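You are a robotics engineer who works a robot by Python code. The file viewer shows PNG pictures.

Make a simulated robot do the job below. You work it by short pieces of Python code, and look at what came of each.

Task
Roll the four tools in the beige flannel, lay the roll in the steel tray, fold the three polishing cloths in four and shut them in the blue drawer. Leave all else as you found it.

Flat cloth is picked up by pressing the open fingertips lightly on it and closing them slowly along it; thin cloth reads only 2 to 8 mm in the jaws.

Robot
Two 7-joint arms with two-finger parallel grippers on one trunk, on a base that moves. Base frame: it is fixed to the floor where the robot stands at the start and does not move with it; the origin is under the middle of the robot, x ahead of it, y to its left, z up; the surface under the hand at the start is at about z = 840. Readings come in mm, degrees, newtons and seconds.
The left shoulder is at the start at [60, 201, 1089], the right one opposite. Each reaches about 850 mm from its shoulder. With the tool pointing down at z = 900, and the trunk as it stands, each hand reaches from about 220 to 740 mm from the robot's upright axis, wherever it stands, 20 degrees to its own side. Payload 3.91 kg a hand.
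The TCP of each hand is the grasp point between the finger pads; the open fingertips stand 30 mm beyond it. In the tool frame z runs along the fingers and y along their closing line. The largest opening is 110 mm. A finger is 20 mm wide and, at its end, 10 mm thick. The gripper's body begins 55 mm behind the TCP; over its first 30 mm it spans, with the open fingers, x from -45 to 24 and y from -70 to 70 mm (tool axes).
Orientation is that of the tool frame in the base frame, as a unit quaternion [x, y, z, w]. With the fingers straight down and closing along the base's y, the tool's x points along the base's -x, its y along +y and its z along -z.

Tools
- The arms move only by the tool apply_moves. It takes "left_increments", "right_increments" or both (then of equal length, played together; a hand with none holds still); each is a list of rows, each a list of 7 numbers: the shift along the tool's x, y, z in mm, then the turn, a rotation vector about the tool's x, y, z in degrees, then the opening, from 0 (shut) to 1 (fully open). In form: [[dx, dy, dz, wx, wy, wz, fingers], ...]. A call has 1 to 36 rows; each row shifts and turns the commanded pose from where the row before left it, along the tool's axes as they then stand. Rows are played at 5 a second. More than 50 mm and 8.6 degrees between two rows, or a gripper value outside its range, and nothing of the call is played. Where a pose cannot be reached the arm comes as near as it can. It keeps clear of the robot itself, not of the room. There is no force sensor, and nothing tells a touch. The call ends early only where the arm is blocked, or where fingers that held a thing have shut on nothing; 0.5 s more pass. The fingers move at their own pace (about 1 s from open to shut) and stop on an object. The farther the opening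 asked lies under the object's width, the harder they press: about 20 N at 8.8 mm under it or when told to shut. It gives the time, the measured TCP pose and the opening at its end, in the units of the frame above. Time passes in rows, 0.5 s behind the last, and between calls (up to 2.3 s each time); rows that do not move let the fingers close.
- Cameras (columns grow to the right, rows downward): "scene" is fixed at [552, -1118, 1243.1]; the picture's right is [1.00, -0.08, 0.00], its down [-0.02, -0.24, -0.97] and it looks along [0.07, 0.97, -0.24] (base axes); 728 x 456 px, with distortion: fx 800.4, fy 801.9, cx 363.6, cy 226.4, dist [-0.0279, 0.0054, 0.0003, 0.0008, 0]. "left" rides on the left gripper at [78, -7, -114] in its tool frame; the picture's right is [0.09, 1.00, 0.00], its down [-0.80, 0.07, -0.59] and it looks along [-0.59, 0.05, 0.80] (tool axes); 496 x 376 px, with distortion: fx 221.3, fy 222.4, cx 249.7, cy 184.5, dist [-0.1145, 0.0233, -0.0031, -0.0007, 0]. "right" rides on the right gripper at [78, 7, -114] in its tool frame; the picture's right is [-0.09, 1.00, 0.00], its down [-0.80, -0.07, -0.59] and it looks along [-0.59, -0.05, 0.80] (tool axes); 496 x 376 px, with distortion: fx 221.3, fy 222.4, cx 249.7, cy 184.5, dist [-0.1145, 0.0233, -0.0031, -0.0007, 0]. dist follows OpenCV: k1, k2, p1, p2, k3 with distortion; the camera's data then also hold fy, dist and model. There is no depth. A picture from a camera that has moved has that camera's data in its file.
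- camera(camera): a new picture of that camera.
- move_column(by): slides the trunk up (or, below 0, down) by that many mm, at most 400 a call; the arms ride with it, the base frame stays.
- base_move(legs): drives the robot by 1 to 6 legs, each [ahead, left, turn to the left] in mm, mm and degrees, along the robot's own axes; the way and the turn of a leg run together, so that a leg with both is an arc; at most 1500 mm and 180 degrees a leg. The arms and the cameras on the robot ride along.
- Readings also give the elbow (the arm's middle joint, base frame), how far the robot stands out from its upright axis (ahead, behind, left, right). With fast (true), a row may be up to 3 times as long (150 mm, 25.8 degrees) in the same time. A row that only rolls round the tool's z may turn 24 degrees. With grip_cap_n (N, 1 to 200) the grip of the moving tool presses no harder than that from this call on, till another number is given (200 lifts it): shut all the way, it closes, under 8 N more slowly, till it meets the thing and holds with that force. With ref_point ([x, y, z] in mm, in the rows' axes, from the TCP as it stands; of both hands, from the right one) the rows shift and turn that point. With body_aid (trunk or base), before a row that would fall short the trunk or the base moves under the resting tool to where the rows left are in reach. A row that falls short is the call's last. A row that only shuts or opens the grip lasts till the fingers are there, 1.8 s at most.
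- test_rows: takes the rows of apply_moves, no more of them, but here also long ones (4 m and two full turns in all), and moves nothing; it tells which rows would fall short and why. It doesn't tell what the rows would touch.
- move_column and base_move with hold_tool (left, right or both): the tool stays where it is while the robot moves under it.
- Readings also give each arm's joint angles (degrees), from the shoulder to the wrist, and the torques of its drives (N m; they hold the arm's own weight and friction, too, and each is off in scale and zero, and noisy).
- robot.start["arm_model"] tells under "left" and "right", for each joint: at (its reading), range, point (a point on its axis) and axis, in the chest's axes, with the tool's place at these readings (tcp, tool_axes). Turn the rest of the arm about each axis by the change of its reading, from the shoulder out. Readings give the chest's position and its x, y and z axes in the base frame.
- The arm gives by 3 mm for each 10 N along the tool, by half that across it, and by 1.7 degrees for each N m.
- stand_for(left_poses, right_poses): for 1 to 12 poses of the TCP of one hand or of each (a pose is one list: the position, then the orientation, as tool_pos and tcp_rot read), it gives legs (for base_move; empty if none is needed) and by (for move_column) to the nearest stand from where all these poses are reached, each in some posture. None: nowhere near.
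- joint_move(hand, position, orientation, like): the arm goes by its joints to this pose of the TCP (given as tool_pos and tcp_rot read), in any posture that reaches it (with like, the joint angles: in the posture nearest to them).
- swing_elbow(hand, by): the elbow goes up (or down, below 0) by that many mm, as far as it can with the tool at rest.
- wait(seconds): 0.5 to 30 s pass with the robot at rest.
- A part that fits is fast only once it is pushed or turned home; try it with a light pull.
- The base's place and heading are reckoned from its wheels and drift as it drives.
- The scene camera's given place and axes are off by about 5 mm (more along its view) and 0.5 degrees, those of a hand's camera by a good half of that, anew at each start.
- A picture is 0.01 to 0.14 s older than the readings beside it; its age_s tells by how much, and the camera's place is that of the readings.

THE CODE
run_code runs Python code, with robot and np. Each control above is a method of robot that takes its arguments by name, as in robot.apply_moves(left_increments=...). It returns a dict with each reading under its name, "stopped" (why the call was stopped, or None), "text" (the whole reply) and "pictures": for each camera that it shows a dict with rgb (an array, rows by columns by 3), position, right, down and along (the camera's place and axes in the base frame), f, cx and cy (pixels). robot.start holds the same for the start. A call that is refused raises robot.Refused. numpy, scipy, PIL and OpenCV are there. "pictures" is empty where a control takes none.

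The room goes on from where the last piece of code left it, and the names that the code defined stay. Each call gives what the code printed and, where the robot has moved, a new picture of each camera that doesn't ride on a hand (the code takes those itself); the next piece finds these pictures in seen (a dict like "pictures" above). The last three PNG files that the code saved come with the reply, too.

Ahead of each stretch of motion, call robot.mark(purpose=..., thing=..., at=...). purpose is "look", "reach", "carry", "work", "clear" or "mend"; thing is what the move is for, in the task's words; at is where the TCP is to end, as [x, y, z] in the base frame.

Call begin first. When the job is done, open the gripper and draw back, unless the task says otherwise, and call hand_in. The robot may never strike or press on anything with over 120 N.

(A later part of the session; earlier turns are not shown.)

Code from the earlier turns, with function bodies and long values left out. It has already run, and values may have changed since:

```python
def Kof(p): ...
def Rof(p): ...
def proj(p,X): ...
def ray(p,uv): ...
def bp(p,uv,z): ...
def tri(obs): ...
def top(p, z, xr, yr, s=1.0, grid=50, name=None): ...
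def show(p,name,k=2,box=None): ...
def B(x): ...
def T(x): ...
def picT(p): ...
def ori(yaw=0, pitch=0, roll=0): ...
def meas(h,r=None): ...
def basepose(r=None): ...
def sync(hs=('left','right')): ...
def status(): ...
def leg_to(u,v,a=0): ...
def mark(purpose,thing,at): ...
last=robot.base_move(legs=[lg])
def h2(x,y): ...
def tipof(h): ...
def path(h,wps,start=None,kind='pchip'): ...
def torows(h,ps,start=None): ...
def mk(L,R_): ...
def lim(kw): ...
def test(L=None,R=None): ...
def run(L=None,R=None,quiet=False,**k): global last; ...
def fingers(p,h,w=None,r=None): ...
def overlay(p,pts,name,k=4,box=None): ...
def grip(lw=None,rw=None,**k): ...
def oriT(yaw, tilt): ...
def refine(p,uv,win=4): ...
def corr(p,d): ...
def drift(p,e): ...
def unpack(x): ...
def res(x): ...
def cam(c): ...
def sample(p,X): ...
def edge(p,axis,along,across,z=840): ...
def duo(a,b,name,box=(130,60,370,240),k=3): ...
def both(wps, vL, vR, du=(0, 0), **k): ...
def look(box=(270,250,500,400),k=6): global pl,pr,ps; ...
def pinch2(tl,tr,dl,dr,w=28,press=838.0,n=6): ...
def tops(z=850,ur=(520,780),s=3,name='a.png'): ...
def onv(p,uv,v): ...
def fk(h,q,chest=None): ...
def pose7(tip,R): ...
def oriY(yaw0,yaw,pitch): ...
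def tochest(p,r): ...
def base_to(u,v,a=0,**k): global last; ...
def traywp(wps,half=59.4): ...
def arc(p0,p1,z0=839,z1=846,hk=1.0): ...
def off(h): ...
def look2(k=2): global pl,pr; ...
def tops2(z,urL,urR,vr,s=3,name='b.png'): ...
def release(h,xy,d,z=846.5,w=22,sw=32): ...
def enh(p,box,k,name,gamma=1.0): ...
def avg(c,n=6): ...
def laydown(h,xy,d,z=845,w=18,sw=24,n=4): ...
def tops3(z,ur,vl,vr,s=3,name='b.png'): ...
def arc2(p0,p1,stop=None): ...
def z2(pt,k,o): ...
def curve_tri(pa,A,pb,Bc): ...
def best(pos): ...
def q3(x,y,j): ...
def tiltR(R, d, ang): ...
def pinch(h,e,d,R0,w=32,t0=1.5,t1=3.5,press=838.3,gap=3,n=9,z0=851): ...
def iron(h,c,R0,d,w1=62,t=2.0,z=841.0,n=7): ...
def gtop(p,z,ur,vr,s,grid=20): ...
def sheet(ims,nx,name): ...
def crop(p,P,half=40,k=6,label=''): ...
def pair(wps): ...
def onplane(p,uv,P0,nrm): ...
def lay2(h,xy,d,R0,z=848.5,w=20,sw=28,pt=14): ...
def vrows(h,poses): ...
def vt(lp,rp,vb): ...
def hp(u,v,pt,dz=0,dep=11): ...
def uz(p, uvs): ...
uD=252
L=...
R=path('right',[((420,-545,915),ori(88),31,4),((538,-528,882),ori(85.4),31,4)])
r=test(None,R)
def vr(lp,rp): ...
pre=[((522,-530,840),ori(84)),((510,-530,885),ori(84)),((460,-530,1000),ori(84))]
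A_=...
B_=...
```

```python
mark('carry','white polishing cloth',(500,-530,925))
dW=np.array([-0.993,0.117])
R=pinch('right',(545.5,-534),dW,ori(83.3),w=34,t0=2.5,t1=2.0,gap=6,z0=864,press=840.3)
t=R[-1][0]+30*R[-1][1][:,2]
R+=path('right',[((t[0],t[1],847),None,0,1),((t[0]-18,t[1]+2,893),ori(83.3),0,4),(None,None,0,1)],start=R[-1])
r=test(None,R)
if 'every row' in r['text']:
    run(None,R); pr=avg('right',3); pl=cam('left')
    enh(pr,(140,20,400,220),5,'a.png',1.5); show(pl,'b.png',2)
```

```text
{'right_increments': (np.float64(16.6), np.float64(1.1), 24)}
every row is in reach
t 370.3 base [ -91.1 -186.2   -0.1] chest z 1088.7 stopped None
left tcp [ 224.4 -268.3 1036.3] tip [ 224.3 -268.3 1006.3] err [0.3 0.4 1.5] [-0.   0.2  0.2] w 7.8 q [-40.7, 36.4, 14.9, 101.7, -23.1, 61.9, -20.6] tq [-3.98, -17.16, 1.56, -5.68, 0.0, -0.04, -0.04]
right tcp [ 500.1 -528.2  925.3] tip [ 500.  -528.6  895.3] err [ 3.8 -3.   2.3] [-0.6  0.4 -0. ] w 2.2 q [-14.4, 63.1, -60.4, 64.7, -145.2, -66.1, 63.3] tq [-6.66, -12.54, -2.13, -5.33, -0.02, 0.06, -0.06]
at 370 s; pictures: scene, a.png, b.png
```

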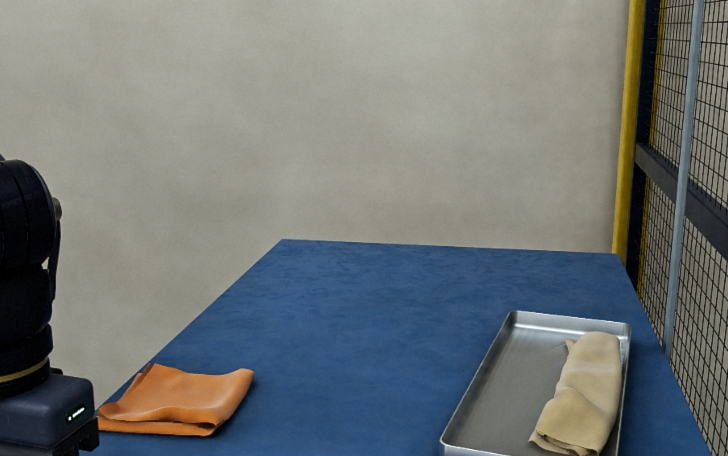

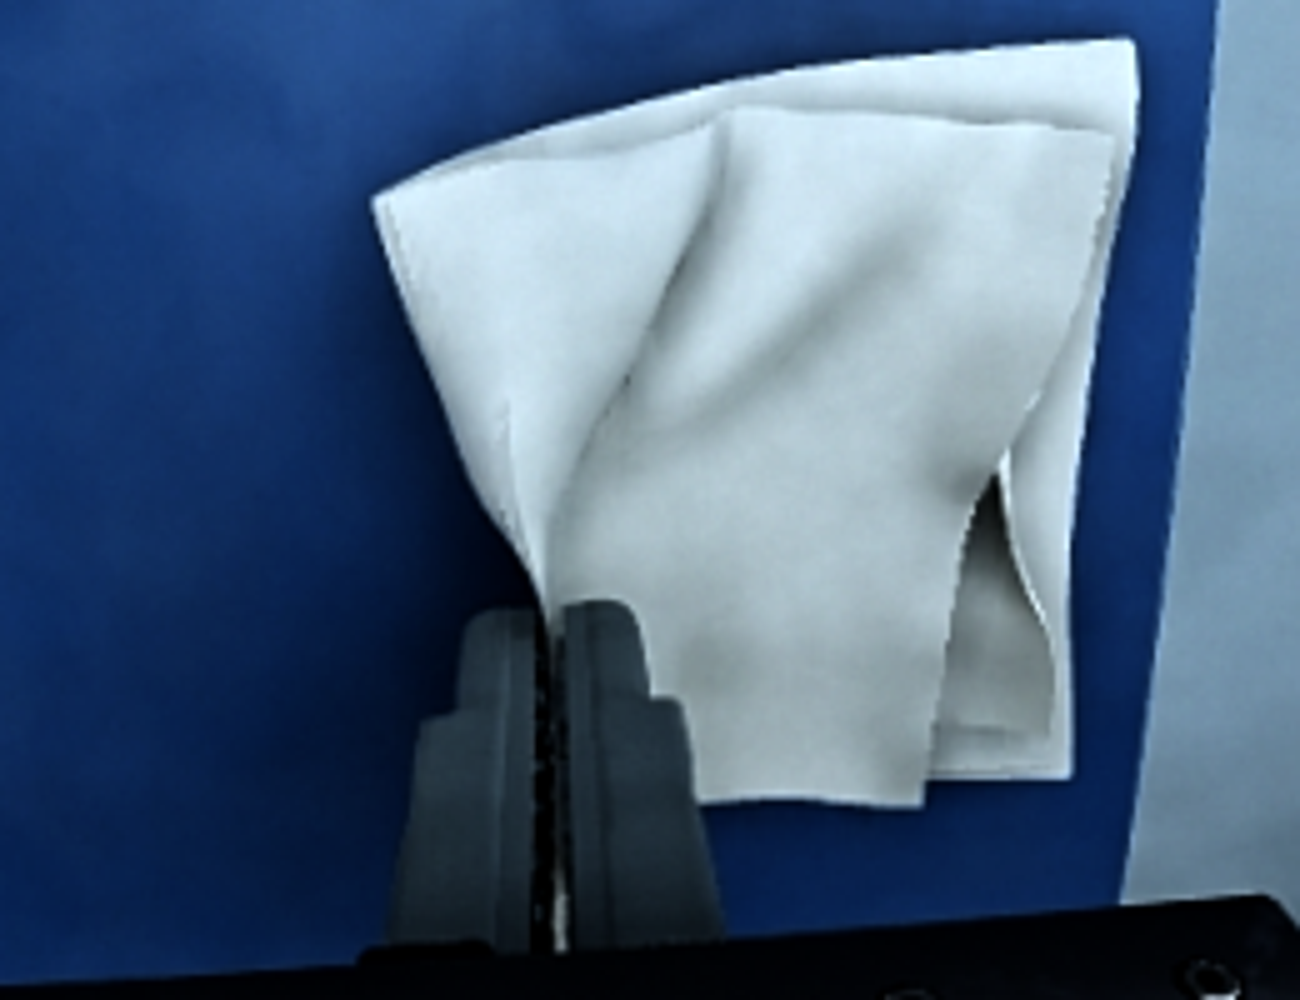

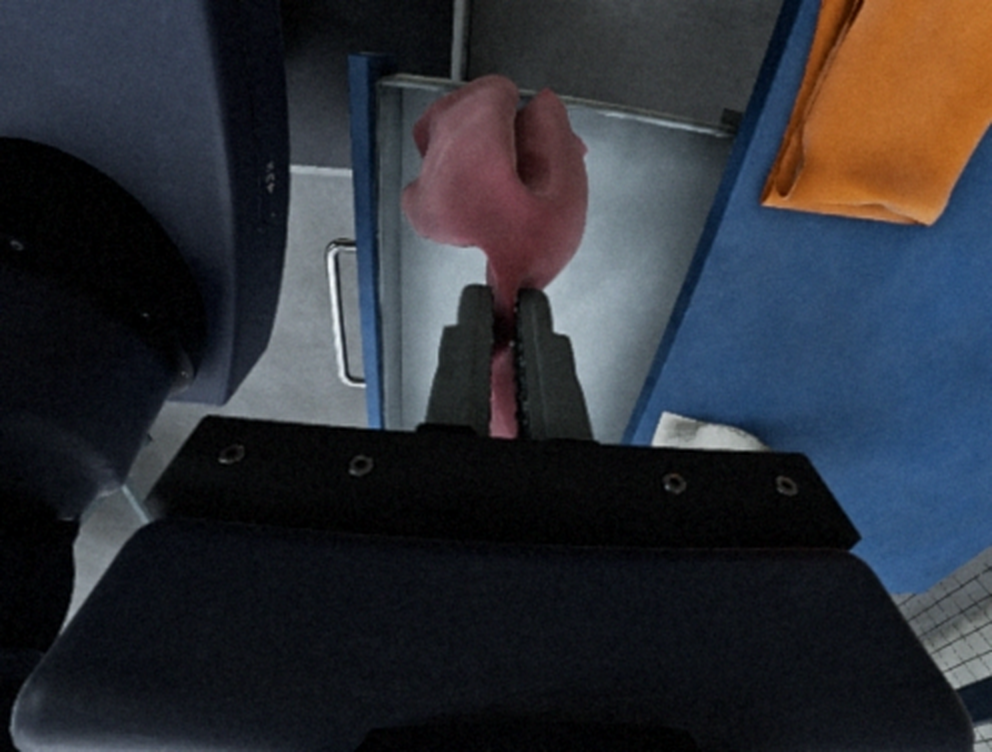

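```python
pr=avg('right',8)
q=dict(pr); im=pr['rgb'].astype(float); q['rgb']=(np.clip((im-90)/(im.max()-90),0,1)**1.3*255).astype(np.uint8)
top(q,843,(370,600),(-630,-410),5,grid=20,name='b.png')
```

```text
at 370 s; pictures: b.png
```

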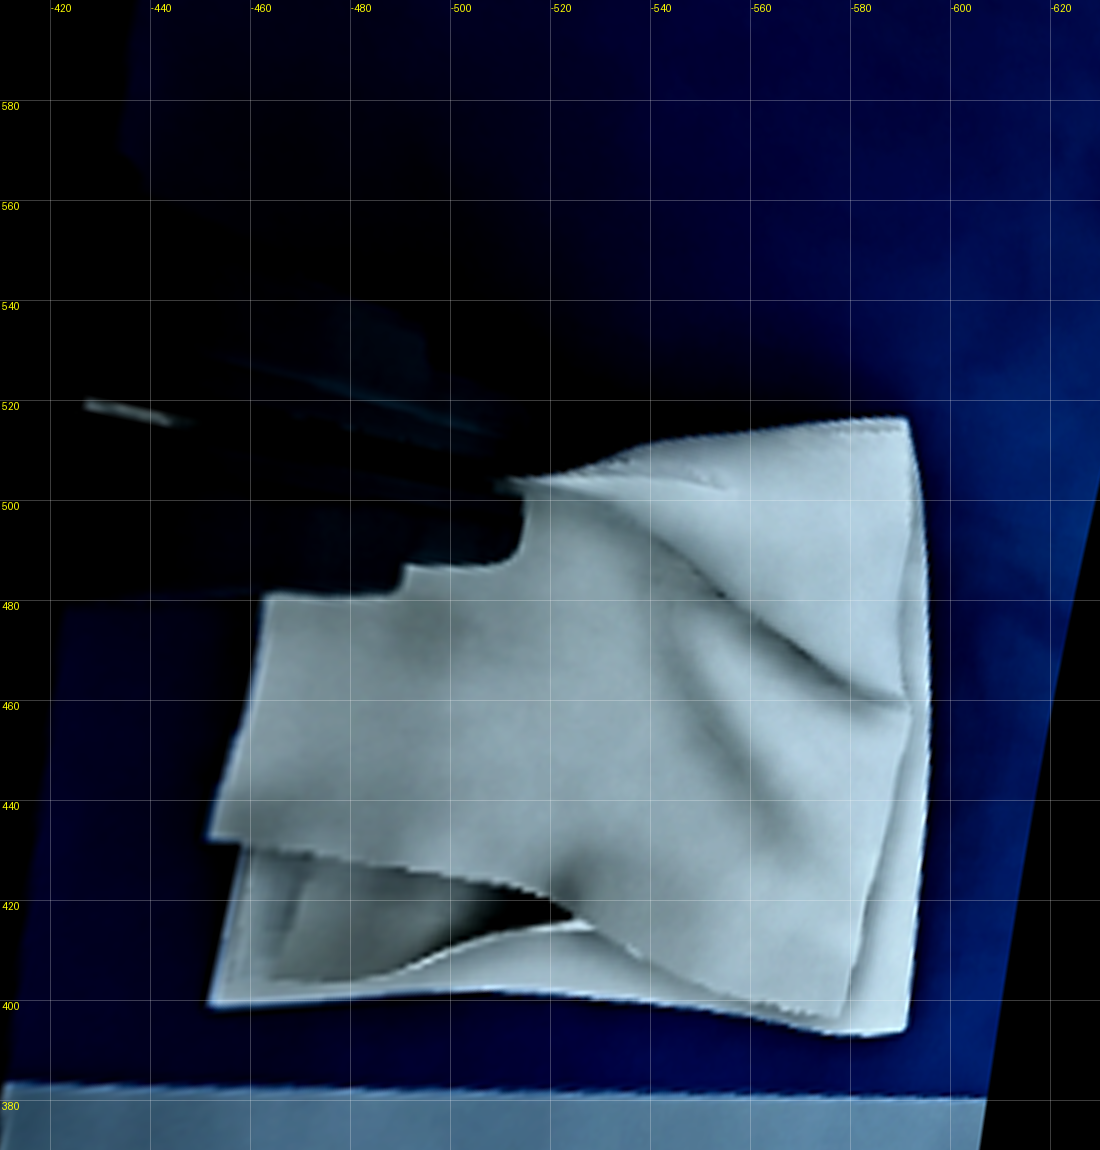

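```python
mark('mend','white polishing cloth',(510,-530,878))
o=off('right'); oz=-2.3
R=path('right',[((510+o[0],-530+o[1],865+oz),None,0,3),((515+o[0],-531+o[1],847+oz),None,0,2),((511+o[0],-530.5+o[1],848+oz),tiltR(ori(85),dW,2),54,5),(None,None,None,1)])
r=test(None,R)
run(None,R); pr=avg('right',6)
enh(pr,(140,20,400,220),5,'a.png',1.5)
q=dict(pr); im=pr['rgb'].astype(float); q['rgb']=(np.clip((im-40)/(im.max()-40),0,1)**1.3*255).astype(np.uint8)
top(q,845,(370,600),(-630,-410),4,grid=20,name='b.png')
```

```text
{'right_increments': (np.float64(11.8), np.float64(0.5), 11)}
every row is in reach
t 372.6 base [ -91.1 -186.2   -0.1] chest z 1088.7 stopped None
left tcp [ 224.3 -268.3 1036.2] tip [ 224.2 -268.3 1006.2] err [0.3 0.4 1.4] [-0.   0.2  0.2] w 7.8 q [-40.7, 36.4, 14.9, 101.7, -23.1, 61.8, -20.6] tq [-3.75, -16.42, 1.57, -5.97, -0.01, 0.05, -0.09]
right tcp [ 512.2 -531.1  877.6] tip [ 511.  -531.2  847.6] err [ 3.9 -3.5  1.9] [-0.3  0.3  0.1] w 53.8 q [-9.4, 69.3, -58.3, 58.7, -143.6, -66.2, 62.5] tq [-7.57, -13.3, -1.85, -4.47, -0.02, 0.07, -0.07]
at 373 s; pictures: scene, a.png, b.png
```

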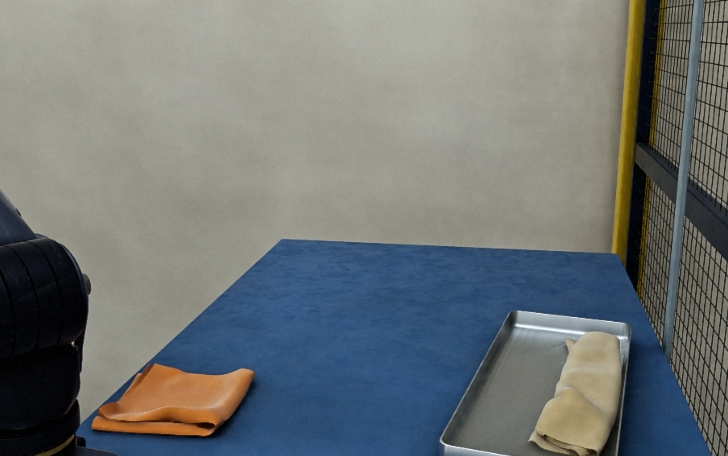

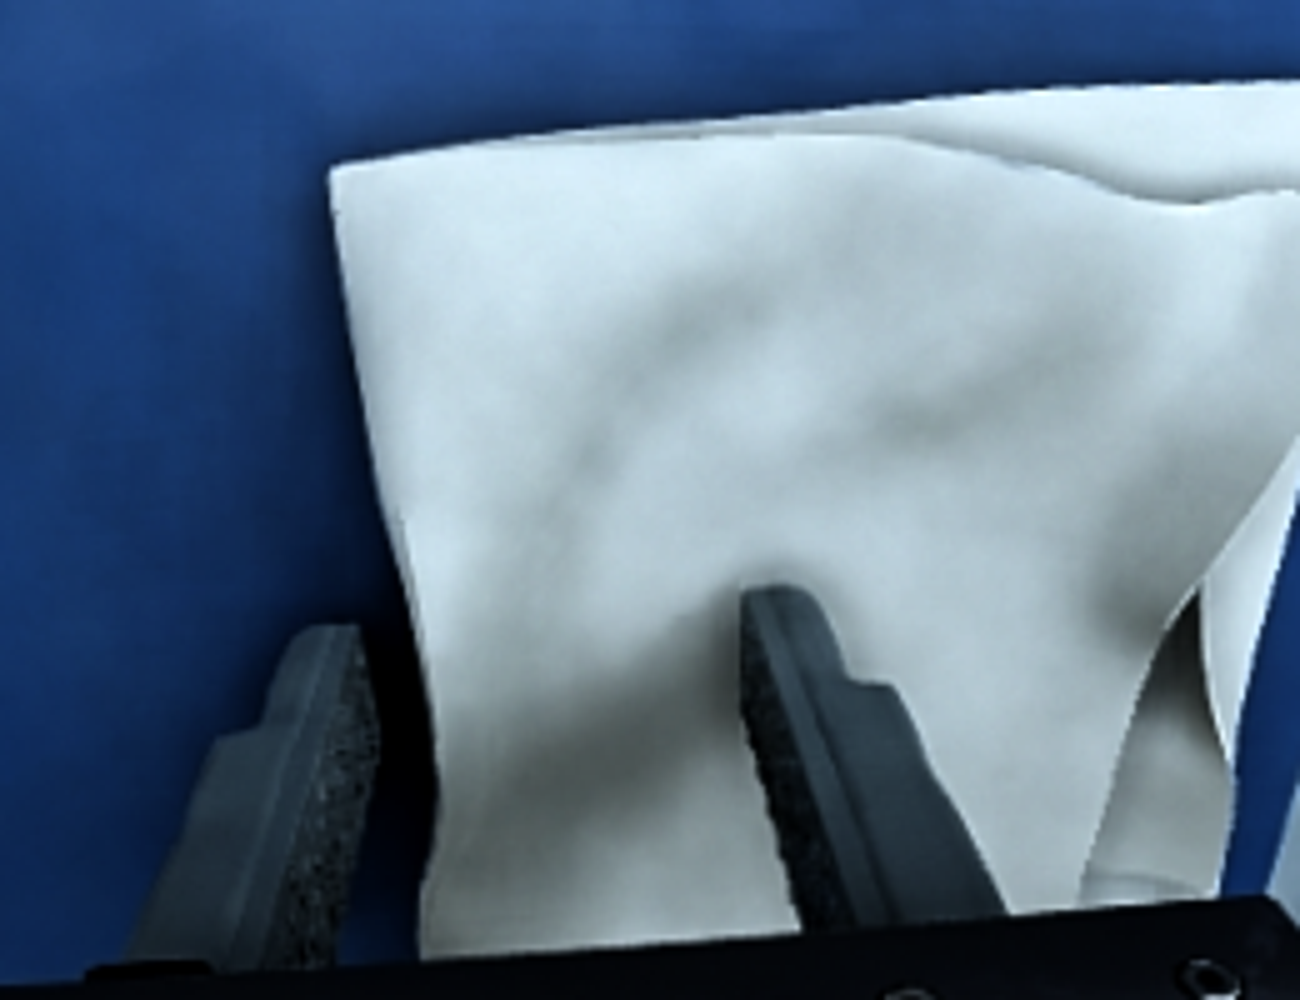

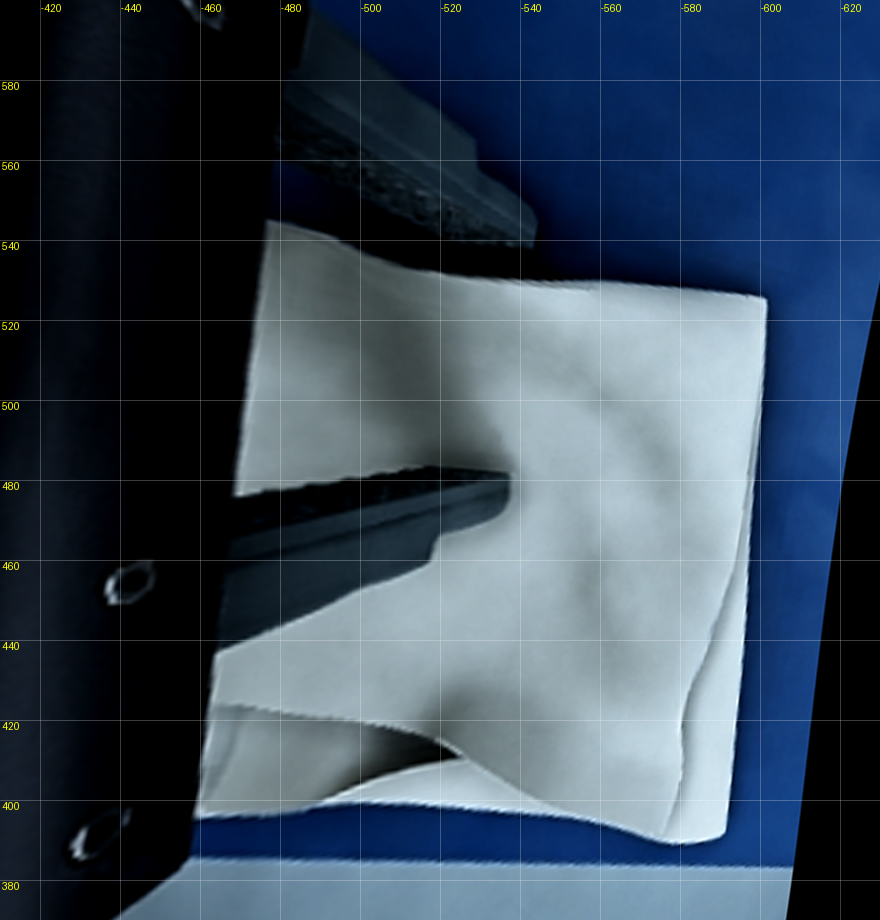

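```python
mark('mend','white polishing cloth',(470,-528,915))
dW=np.array([-0.996,0.087]); c=tipof('right')[:2]
R=path('right',[((*c,837.8),tiltR(ori(85),dW,1.6),54,2),(None,None,None,1)])
e=c+dW*25.5
R+=path('right',[((*e,838.6),tiltR(ori(85),dW,2.5),0,11),(None,None,0,3)],start=R[-1],kind='lin')
R+=path('right',[((*e,846),None,0,1),((e[0]-10,e[1]+1,880),ori(85),0,4),(None,None,0,1)],start=R[-1])
r=test(None,R)
run(None,R); pr=avg('right',6)
enh(pr,(140,20,400,220),5,'a.png',1.5)
```

```text
{'right_increments': (np.float64(11.8), np.float64(0.6), 23)}
every row is in reach
t 377.4 base [ -91.1 -186.2   -0.1] chest z 1089.3 stopped None
left tcp [ 224.4 -268.2 1036.3] tip [ 224.3 -268.2 1006.3] err [0.3 0.5 1.5] [-0.   0.2  0.2] w 7.8 q [-40.7, 36.4, 14.9, 101.7, -23.2, 61.8, -20.6] tq [-3.71, -16.85, 1.6, -5.89, 0.01, -0.04, -0.06]
right tcp [ 475.3 -527.8  912.4] tip [ 475.1 -528.1  882.4] err [ 3.5 -3.5  2.4] [-0.4  0.4 -0.2] w 3.0 q [-16.1, 61.2, -59.7, 72.6, -145.3, -60.8, 59.1] tq [-6.85, -11.86, -2.24, -5.26, -0.14, 0.01, 0.01]
at 378 s; pictures: scene, a.png
```

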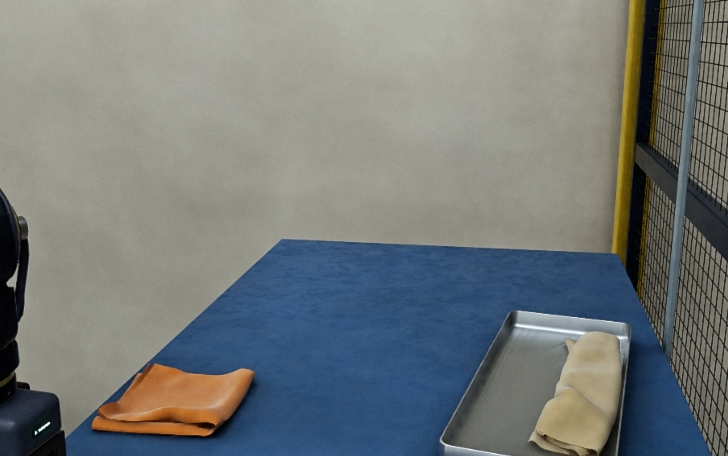

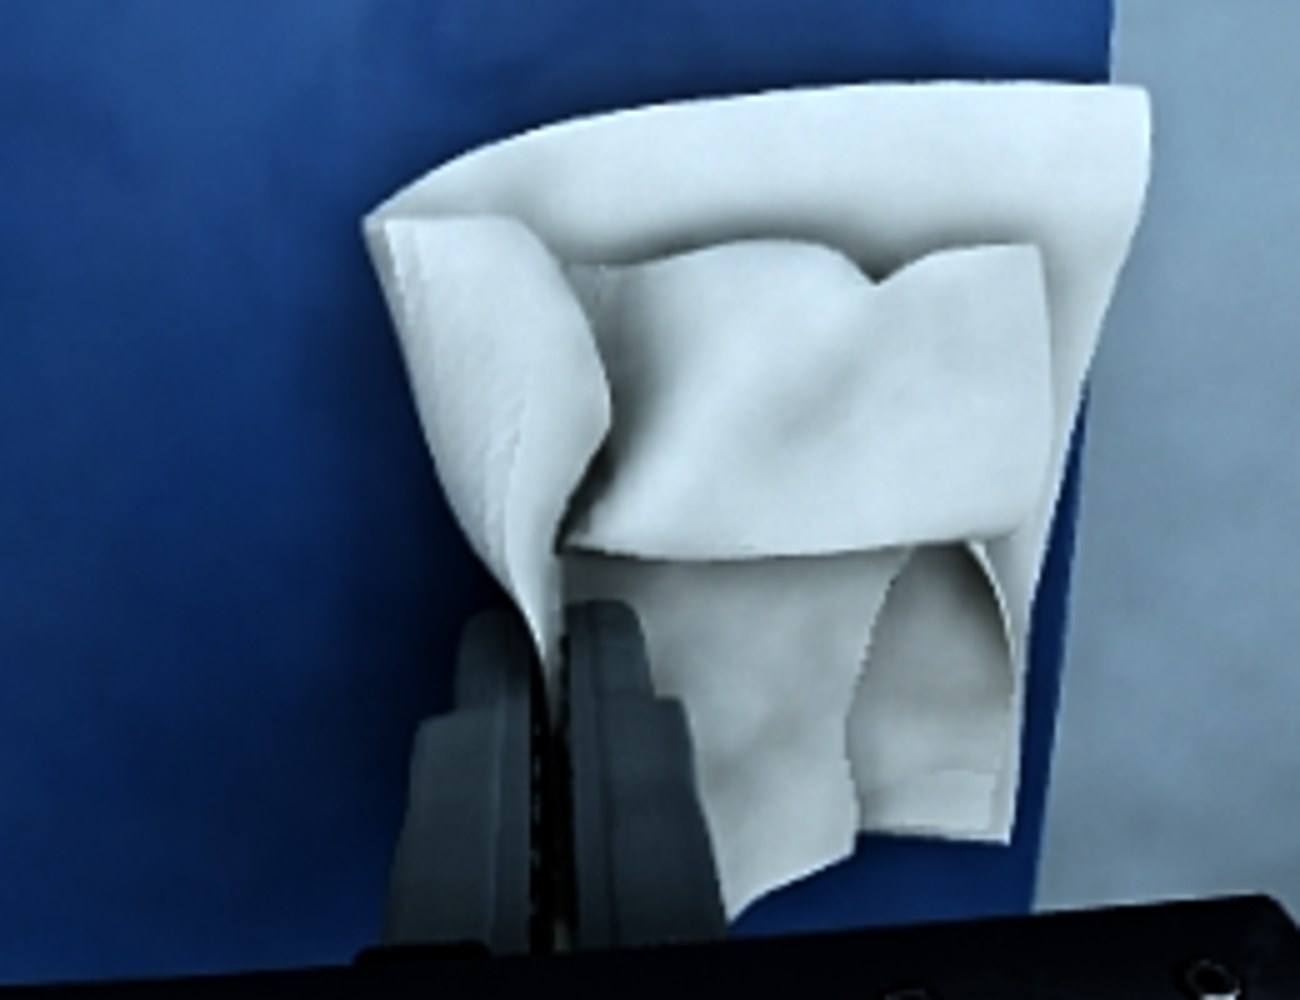

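```python
q=dict(pr); im=pr['rgb'].astype(float); q['rgb']=(np.clip((im-40)/(im.max()-40),0,1)**1.3*255).astype(np.uint8)
top(q,843,(350,560),(-630,-410),5,grid=20,name='b.png')
enh(pr,(225,110,275,215),10,'c.png',0.5)
pl=avg('left',6); enh(pl,(290,170,420,240),9,'a.png',1.0)
```

```text
at 378 s; pictures: b.png, c.png, a.png
```

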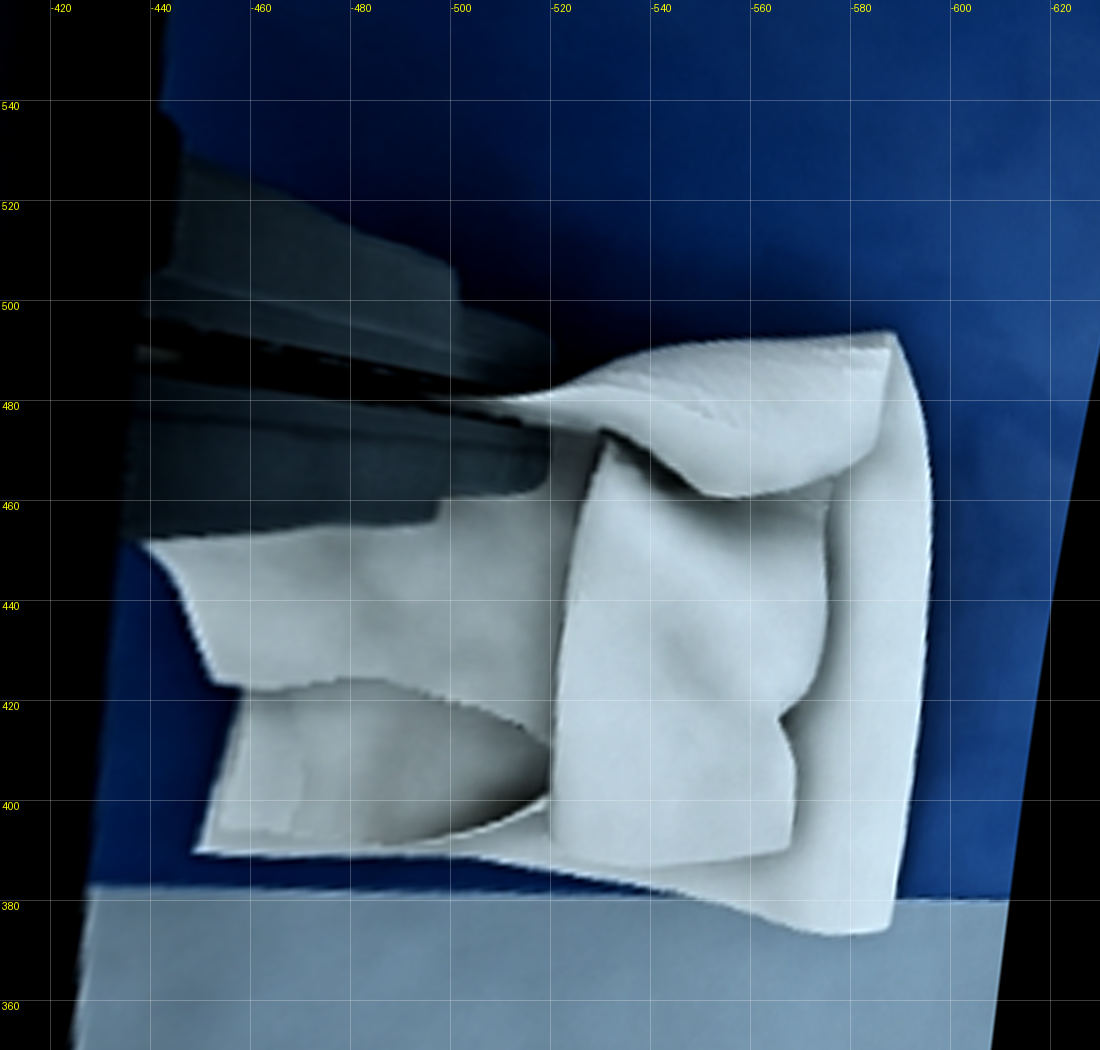

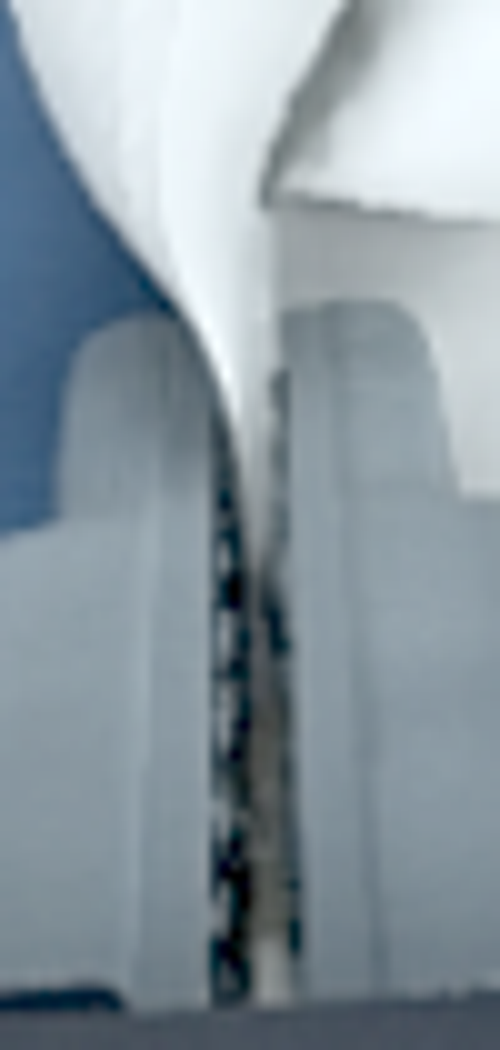

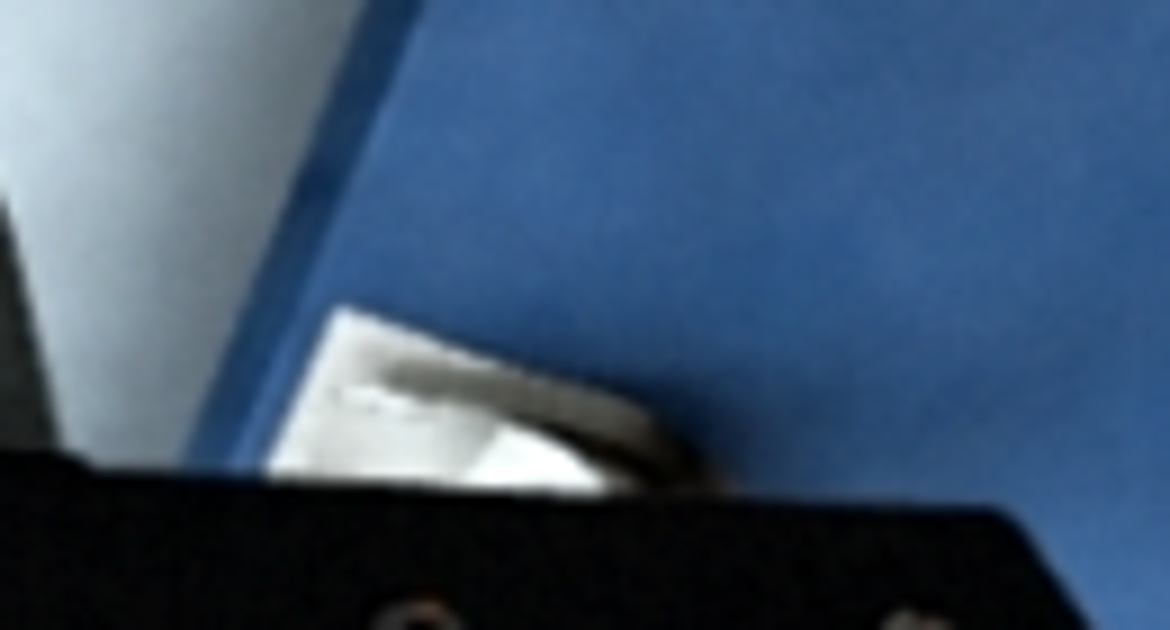

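```python
mark('carry','white polishing cloth',(400,-515,1010))
R=path('right',[((455,-524,925),None,0,3),((415,-515,975),ori(80),0,4),(None,None,0,1)])
r=test(None,R)
run(None,R); pr=avg('right',2); pl=avg('left',3)
enh(pr,(140,20,400,220),5,'a.png',1.5); enh(pl,(230,120,460,260),5,'b.png',1.0)
```

```text
{'right_increments': (np.float64(21.3), np.float64(1.3), 8)}
every row is in reach
t 379.6 base [ -91.1 -186.2   -0.1] chest z 1089.0 stopped None
left tcp [ 224.4 -268.2 1036.2] tip [ 224.3 -268.2 1006.2] err [0.3 0.5 1.4] [-0.   0.2  0.2] w 7.8 q [-40.6, 36.4, 14.9, 101.7, -23.2, 61.8, -20.6] tq [-3.87, -16.86, 1.6, -5.63, -0.01, -0.01, -0.04]
right tcp [ 418.6 -517.5 1007.7] tip [ 418.5 -517.7  977.7] err [ 3.6 -2.5  2.7] [-0.4  0.1 -0. ] w 3.0 q [-31.5, 52.9, -76.1, 84.5, -143.8, -68.1, 58.4] tq [-5.25, -8.66, -2.43, -5.52, -0.1, 0.0, -0.03]
at 381 s; pictures: scene, a.png, b.png
```

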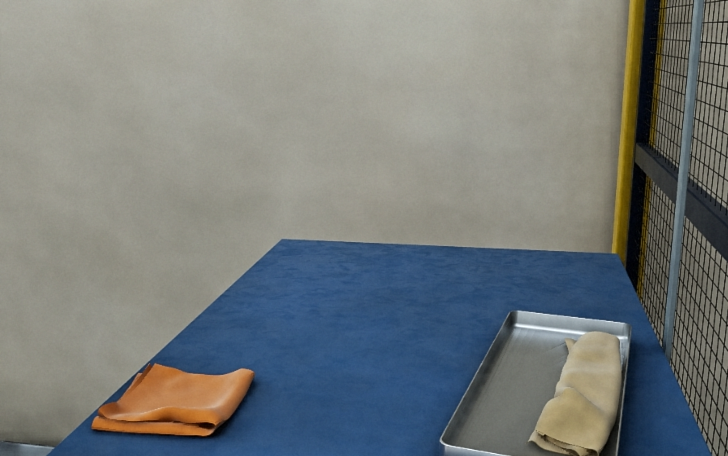

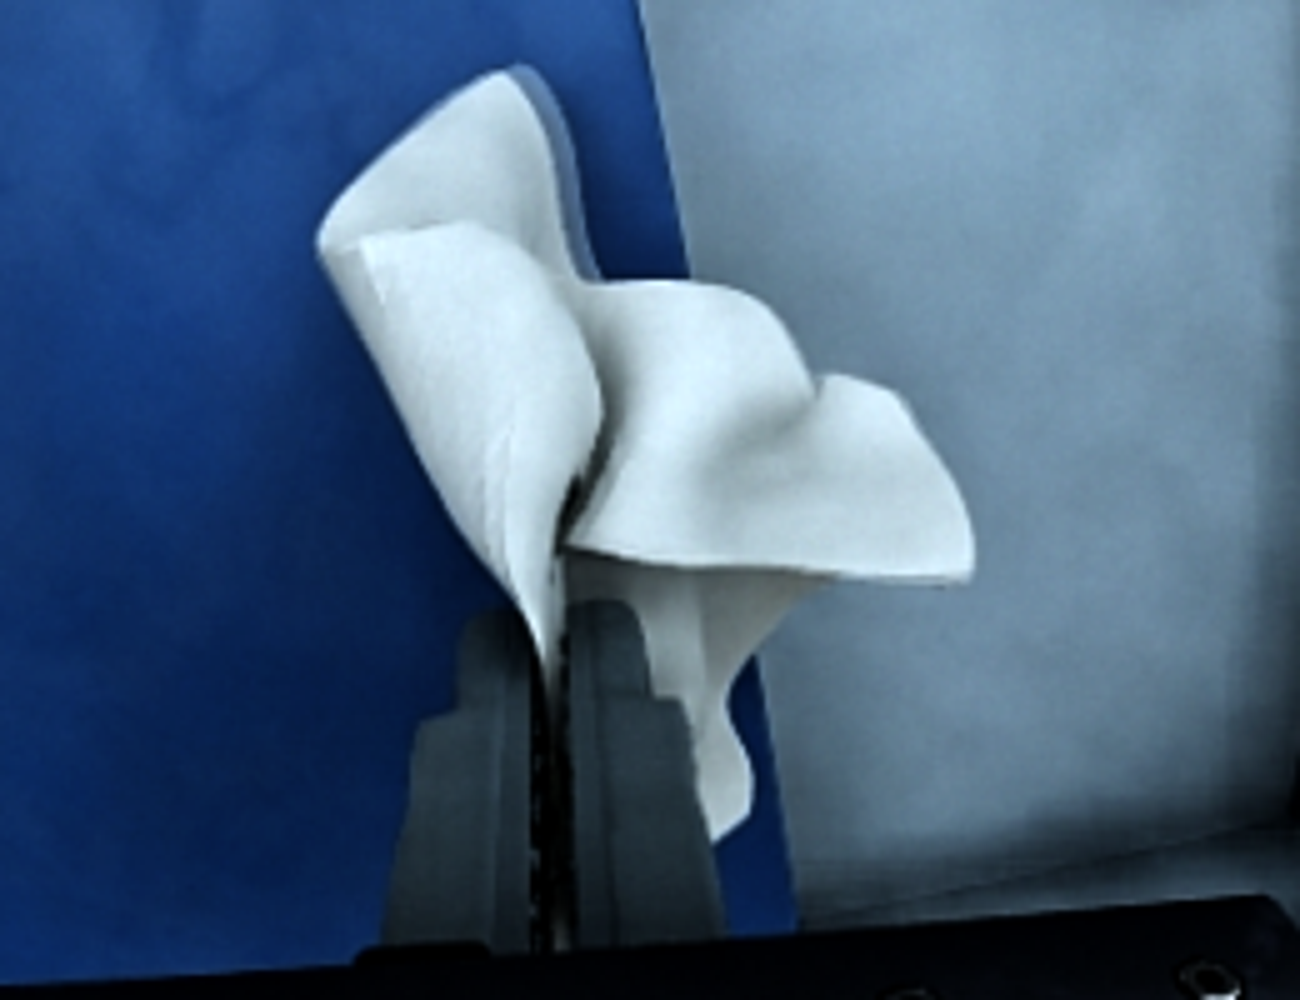

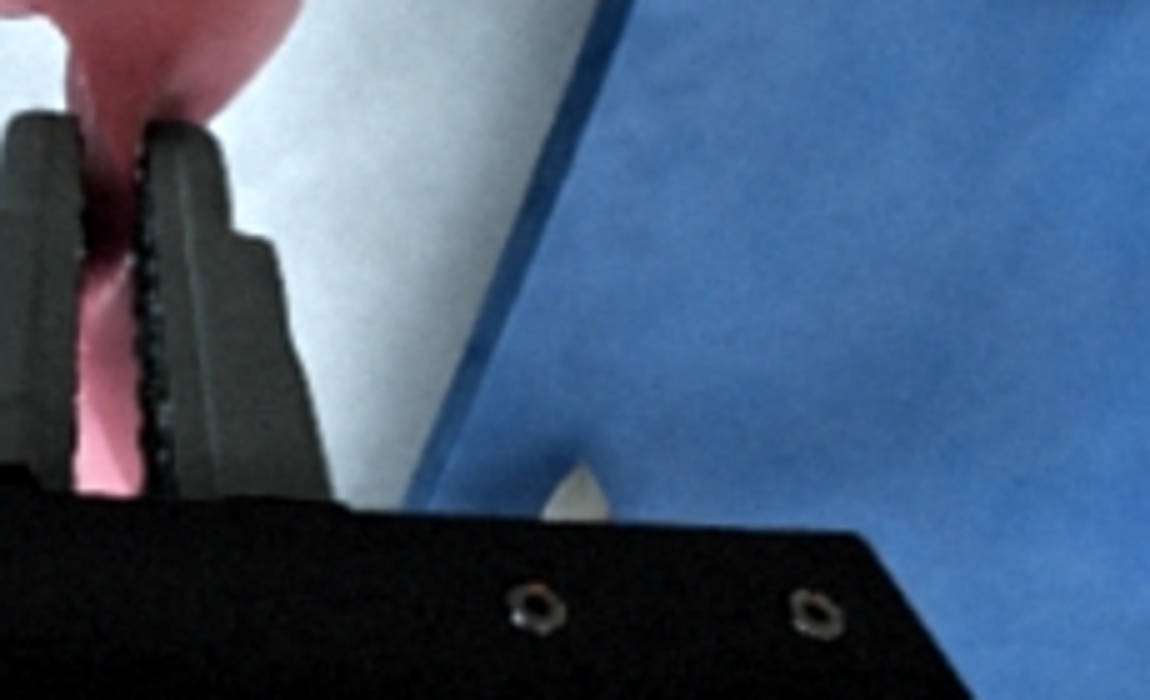

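```python
mark('carry','white polishing cloth',(250,-590,768))
uD=247
R=path('right',[((320,-490,978),ori(42),0,5),((uD,-450,915),ori(0),0,6),((uD,-443,862),None,0,3),((uD,-460,833),None,0,3),((uD,-503,790),None,0,4),((uD,-550,752),None,0,4),((uD,-586,738),None,0,4)])
r=test(None,R)
if 'every row' in r['text']:
    run(None,R); pr=avg('right',3); pl=avg('left',3)
    enh(pr,(120,20,440,220),4,'a.png',1.2); enh(pl,(160,120,400,240),5,'b.png',1.0)
```

```text
{'right_increments': (np.float64(22.1), np.float64(7.6), 29)}
every row is in reach
t 387.6 base [ -91.1 -186.2   -0.1] chest z 1089.2 stopped None
left tcp [ 224.3 -268.5 1036.2] tip [ 224.2 -268.5 1006.2] err [0.2 0.2 1.4] [-0.   0.2  0.2] w 7.8 q [-40.6, 36.5, 14.9, 101.7, -23.2, 61.8, -20.6] tq [-3.57, -16.45, 1.64, -5.75, 0.02, 0.04, -0.08]
right tcp [ 249.5 -589.4  771.5] tip [ 249.4 -589.5  741.5] err [ 2.5 -3.4  3.5] [-0.3  0.2  0.1] w 3.0 q [1.9, 56.6, -49.6, 112.4, -114.9, -24.4, 88.6] tq [-5.64, -9.11, -1.54, -1.05, -0.08, -0.01, 0.03]
at 388 s; pictures: scene, a.png, b.png
```

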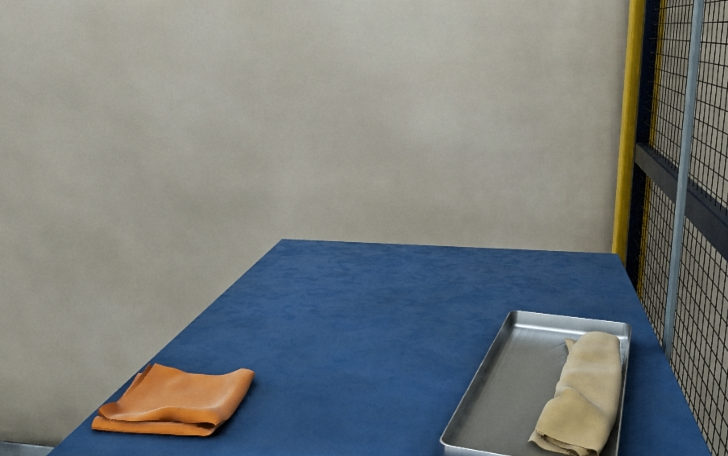

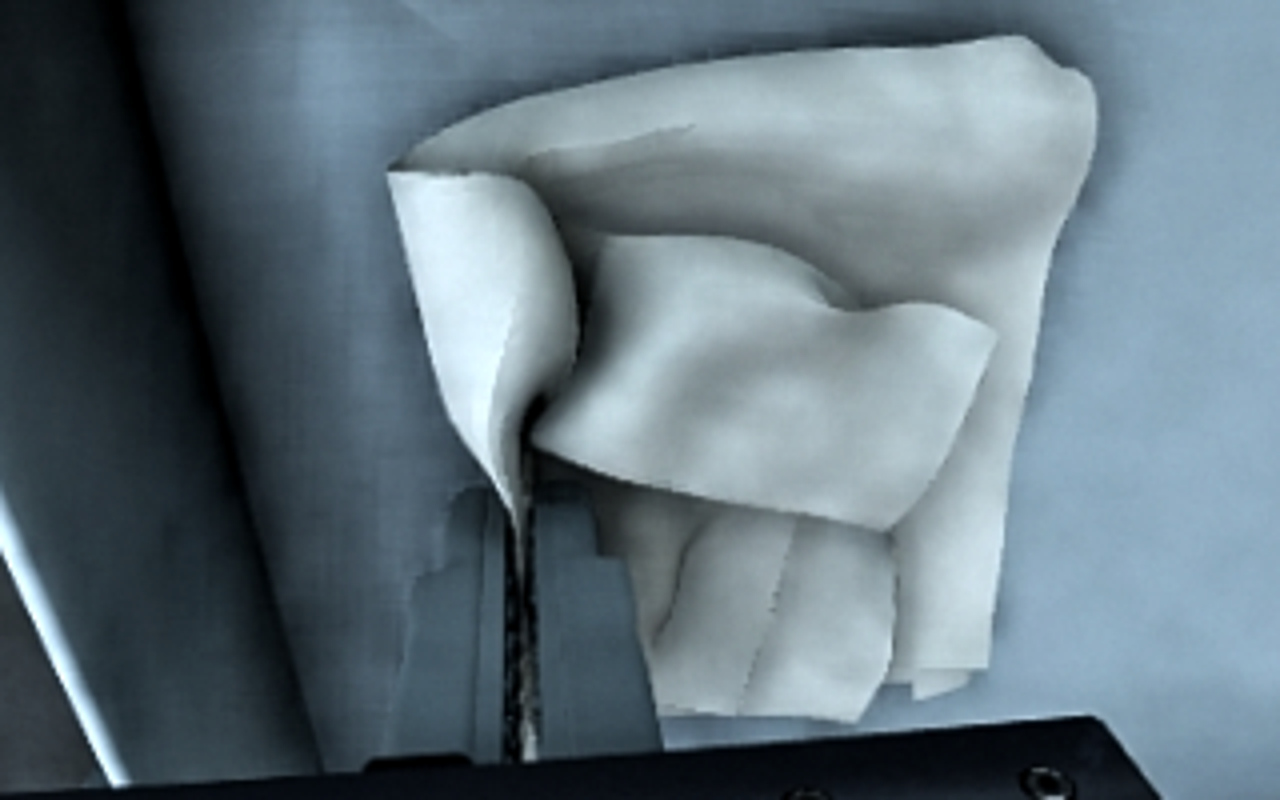

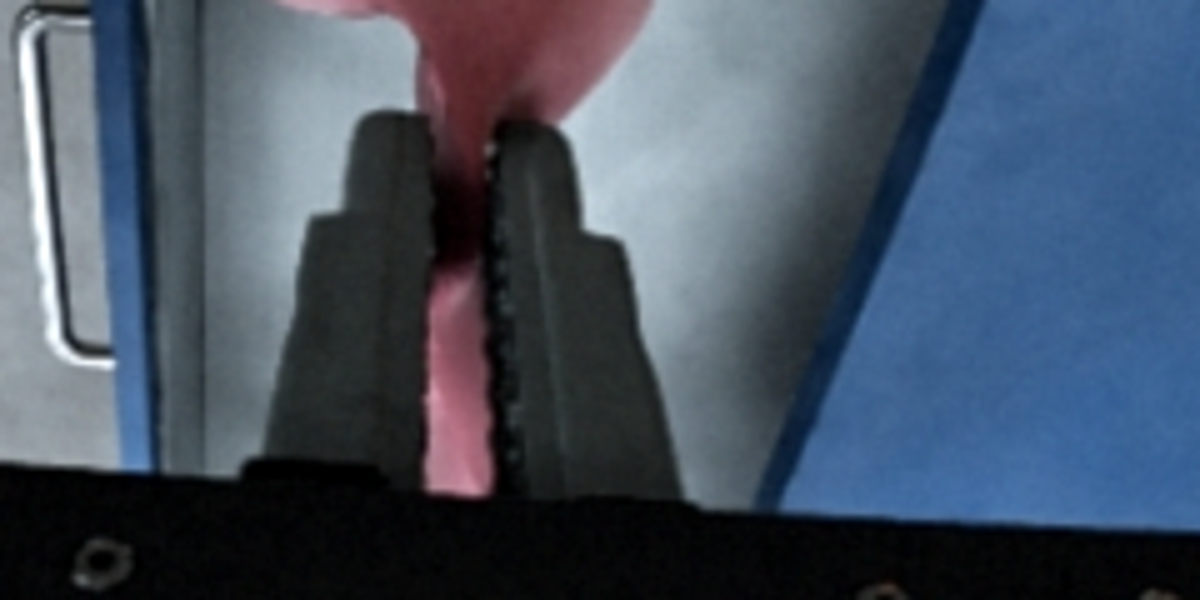

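```python
pts=[(120+130/4-.5,20+10/4-.5),(120+180/4-.5,20+250/4-.5),(120+250/4-.5,20+520/4-.5),(120+322/4-.5,20+760/4-.5)]
for z in (710,715,720,725): print(z,[bp(pr,uv,z)[0][:2].round(1) for uv in pts])
```

```text
710 [array([ 159.6, -648.9]), array([ 199.3, -651.2]), array([ 257.2, -652.2]), array([ 330.3, -652.1])]
715 [array([ 160. , -647.1]), array([ 198.5, -649.2]), array([ 254.8, -650.3]), array([ 325.8, -650.1])]
720 [array([ 160.3, -645.2]), array([ 197.7, -647.3]), array([ 252.4, -648.3]), array([ 321.3, -648.2])]
725 [array([ 160.6, -643.3]), array([ 196.9, -645.4]), array([ 250. , -646.3]), array([ 316.9, -646.2])]
at 388 s; pictures: none, as the robot has not moved
```

```python
wt=onplane(pr,(120+70/4-.5,20+630/4-.5),(0,-650,0),np.array([0,1.,0])); print('wall top',wt)
if wt[2]<803:
    mark('clear','white polishing cloth',(255,-590,880))
    R=path('right',[((uD,-588,723),None,0,3),((uD,-589,723),None,20,3),((uD,-589,723),None,20,1),((uD,-607,723),None,20,3),((uD,-608,765),None,22,2),((uD+25,-575,850),None,40,3)])
    r=test(None,R)
    if 'every row' in r['text']:
        run(None,R); pr=avg('right',4)
        enh(pr,(150,30,400,200),5,'a.png',1.2); top(pr,720,(120,380),(-670,-430),4,grid=20,name='b.png')
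```

```text
wall top [ 231.8 -650.   790.9]
{'right_increments': (np.float64(37.5), np.float64(0.0), 15)}
every row is in reach
t 391.4 base [ -91.1 -186.2   -0.1] chest z 1089.0 stopped None
left tcp [ 224.3 -268.5 1036.1] tip [ 224.3 -268.5 1006.1] err [0.3 0.2 1.3] [-0.   0.2  0.2] w 7.8 q [-40.6, 36.5, 14.9, 101.7, -23.1, 61.8, -20.7] tq [-3.79, -17.26, 1.5, -5.71, -0.02, -0.04, -0.05]
right tcp [ 275.  -577.9  883.7] tip [ 274.9 -578.2  853.7] err [ 3.  -2.9  3.7] [-0.5  0.3  0.2] w 40.0 q [-19.7, 49.9, -70.6, 113.1, -131.5, -41.1, 107.4] tq [-4.29, -7.01, -1.68, -3.02, 0.08, 0.07, -0.08]
at 392 s; pictures: scene, a.png, b.png
```

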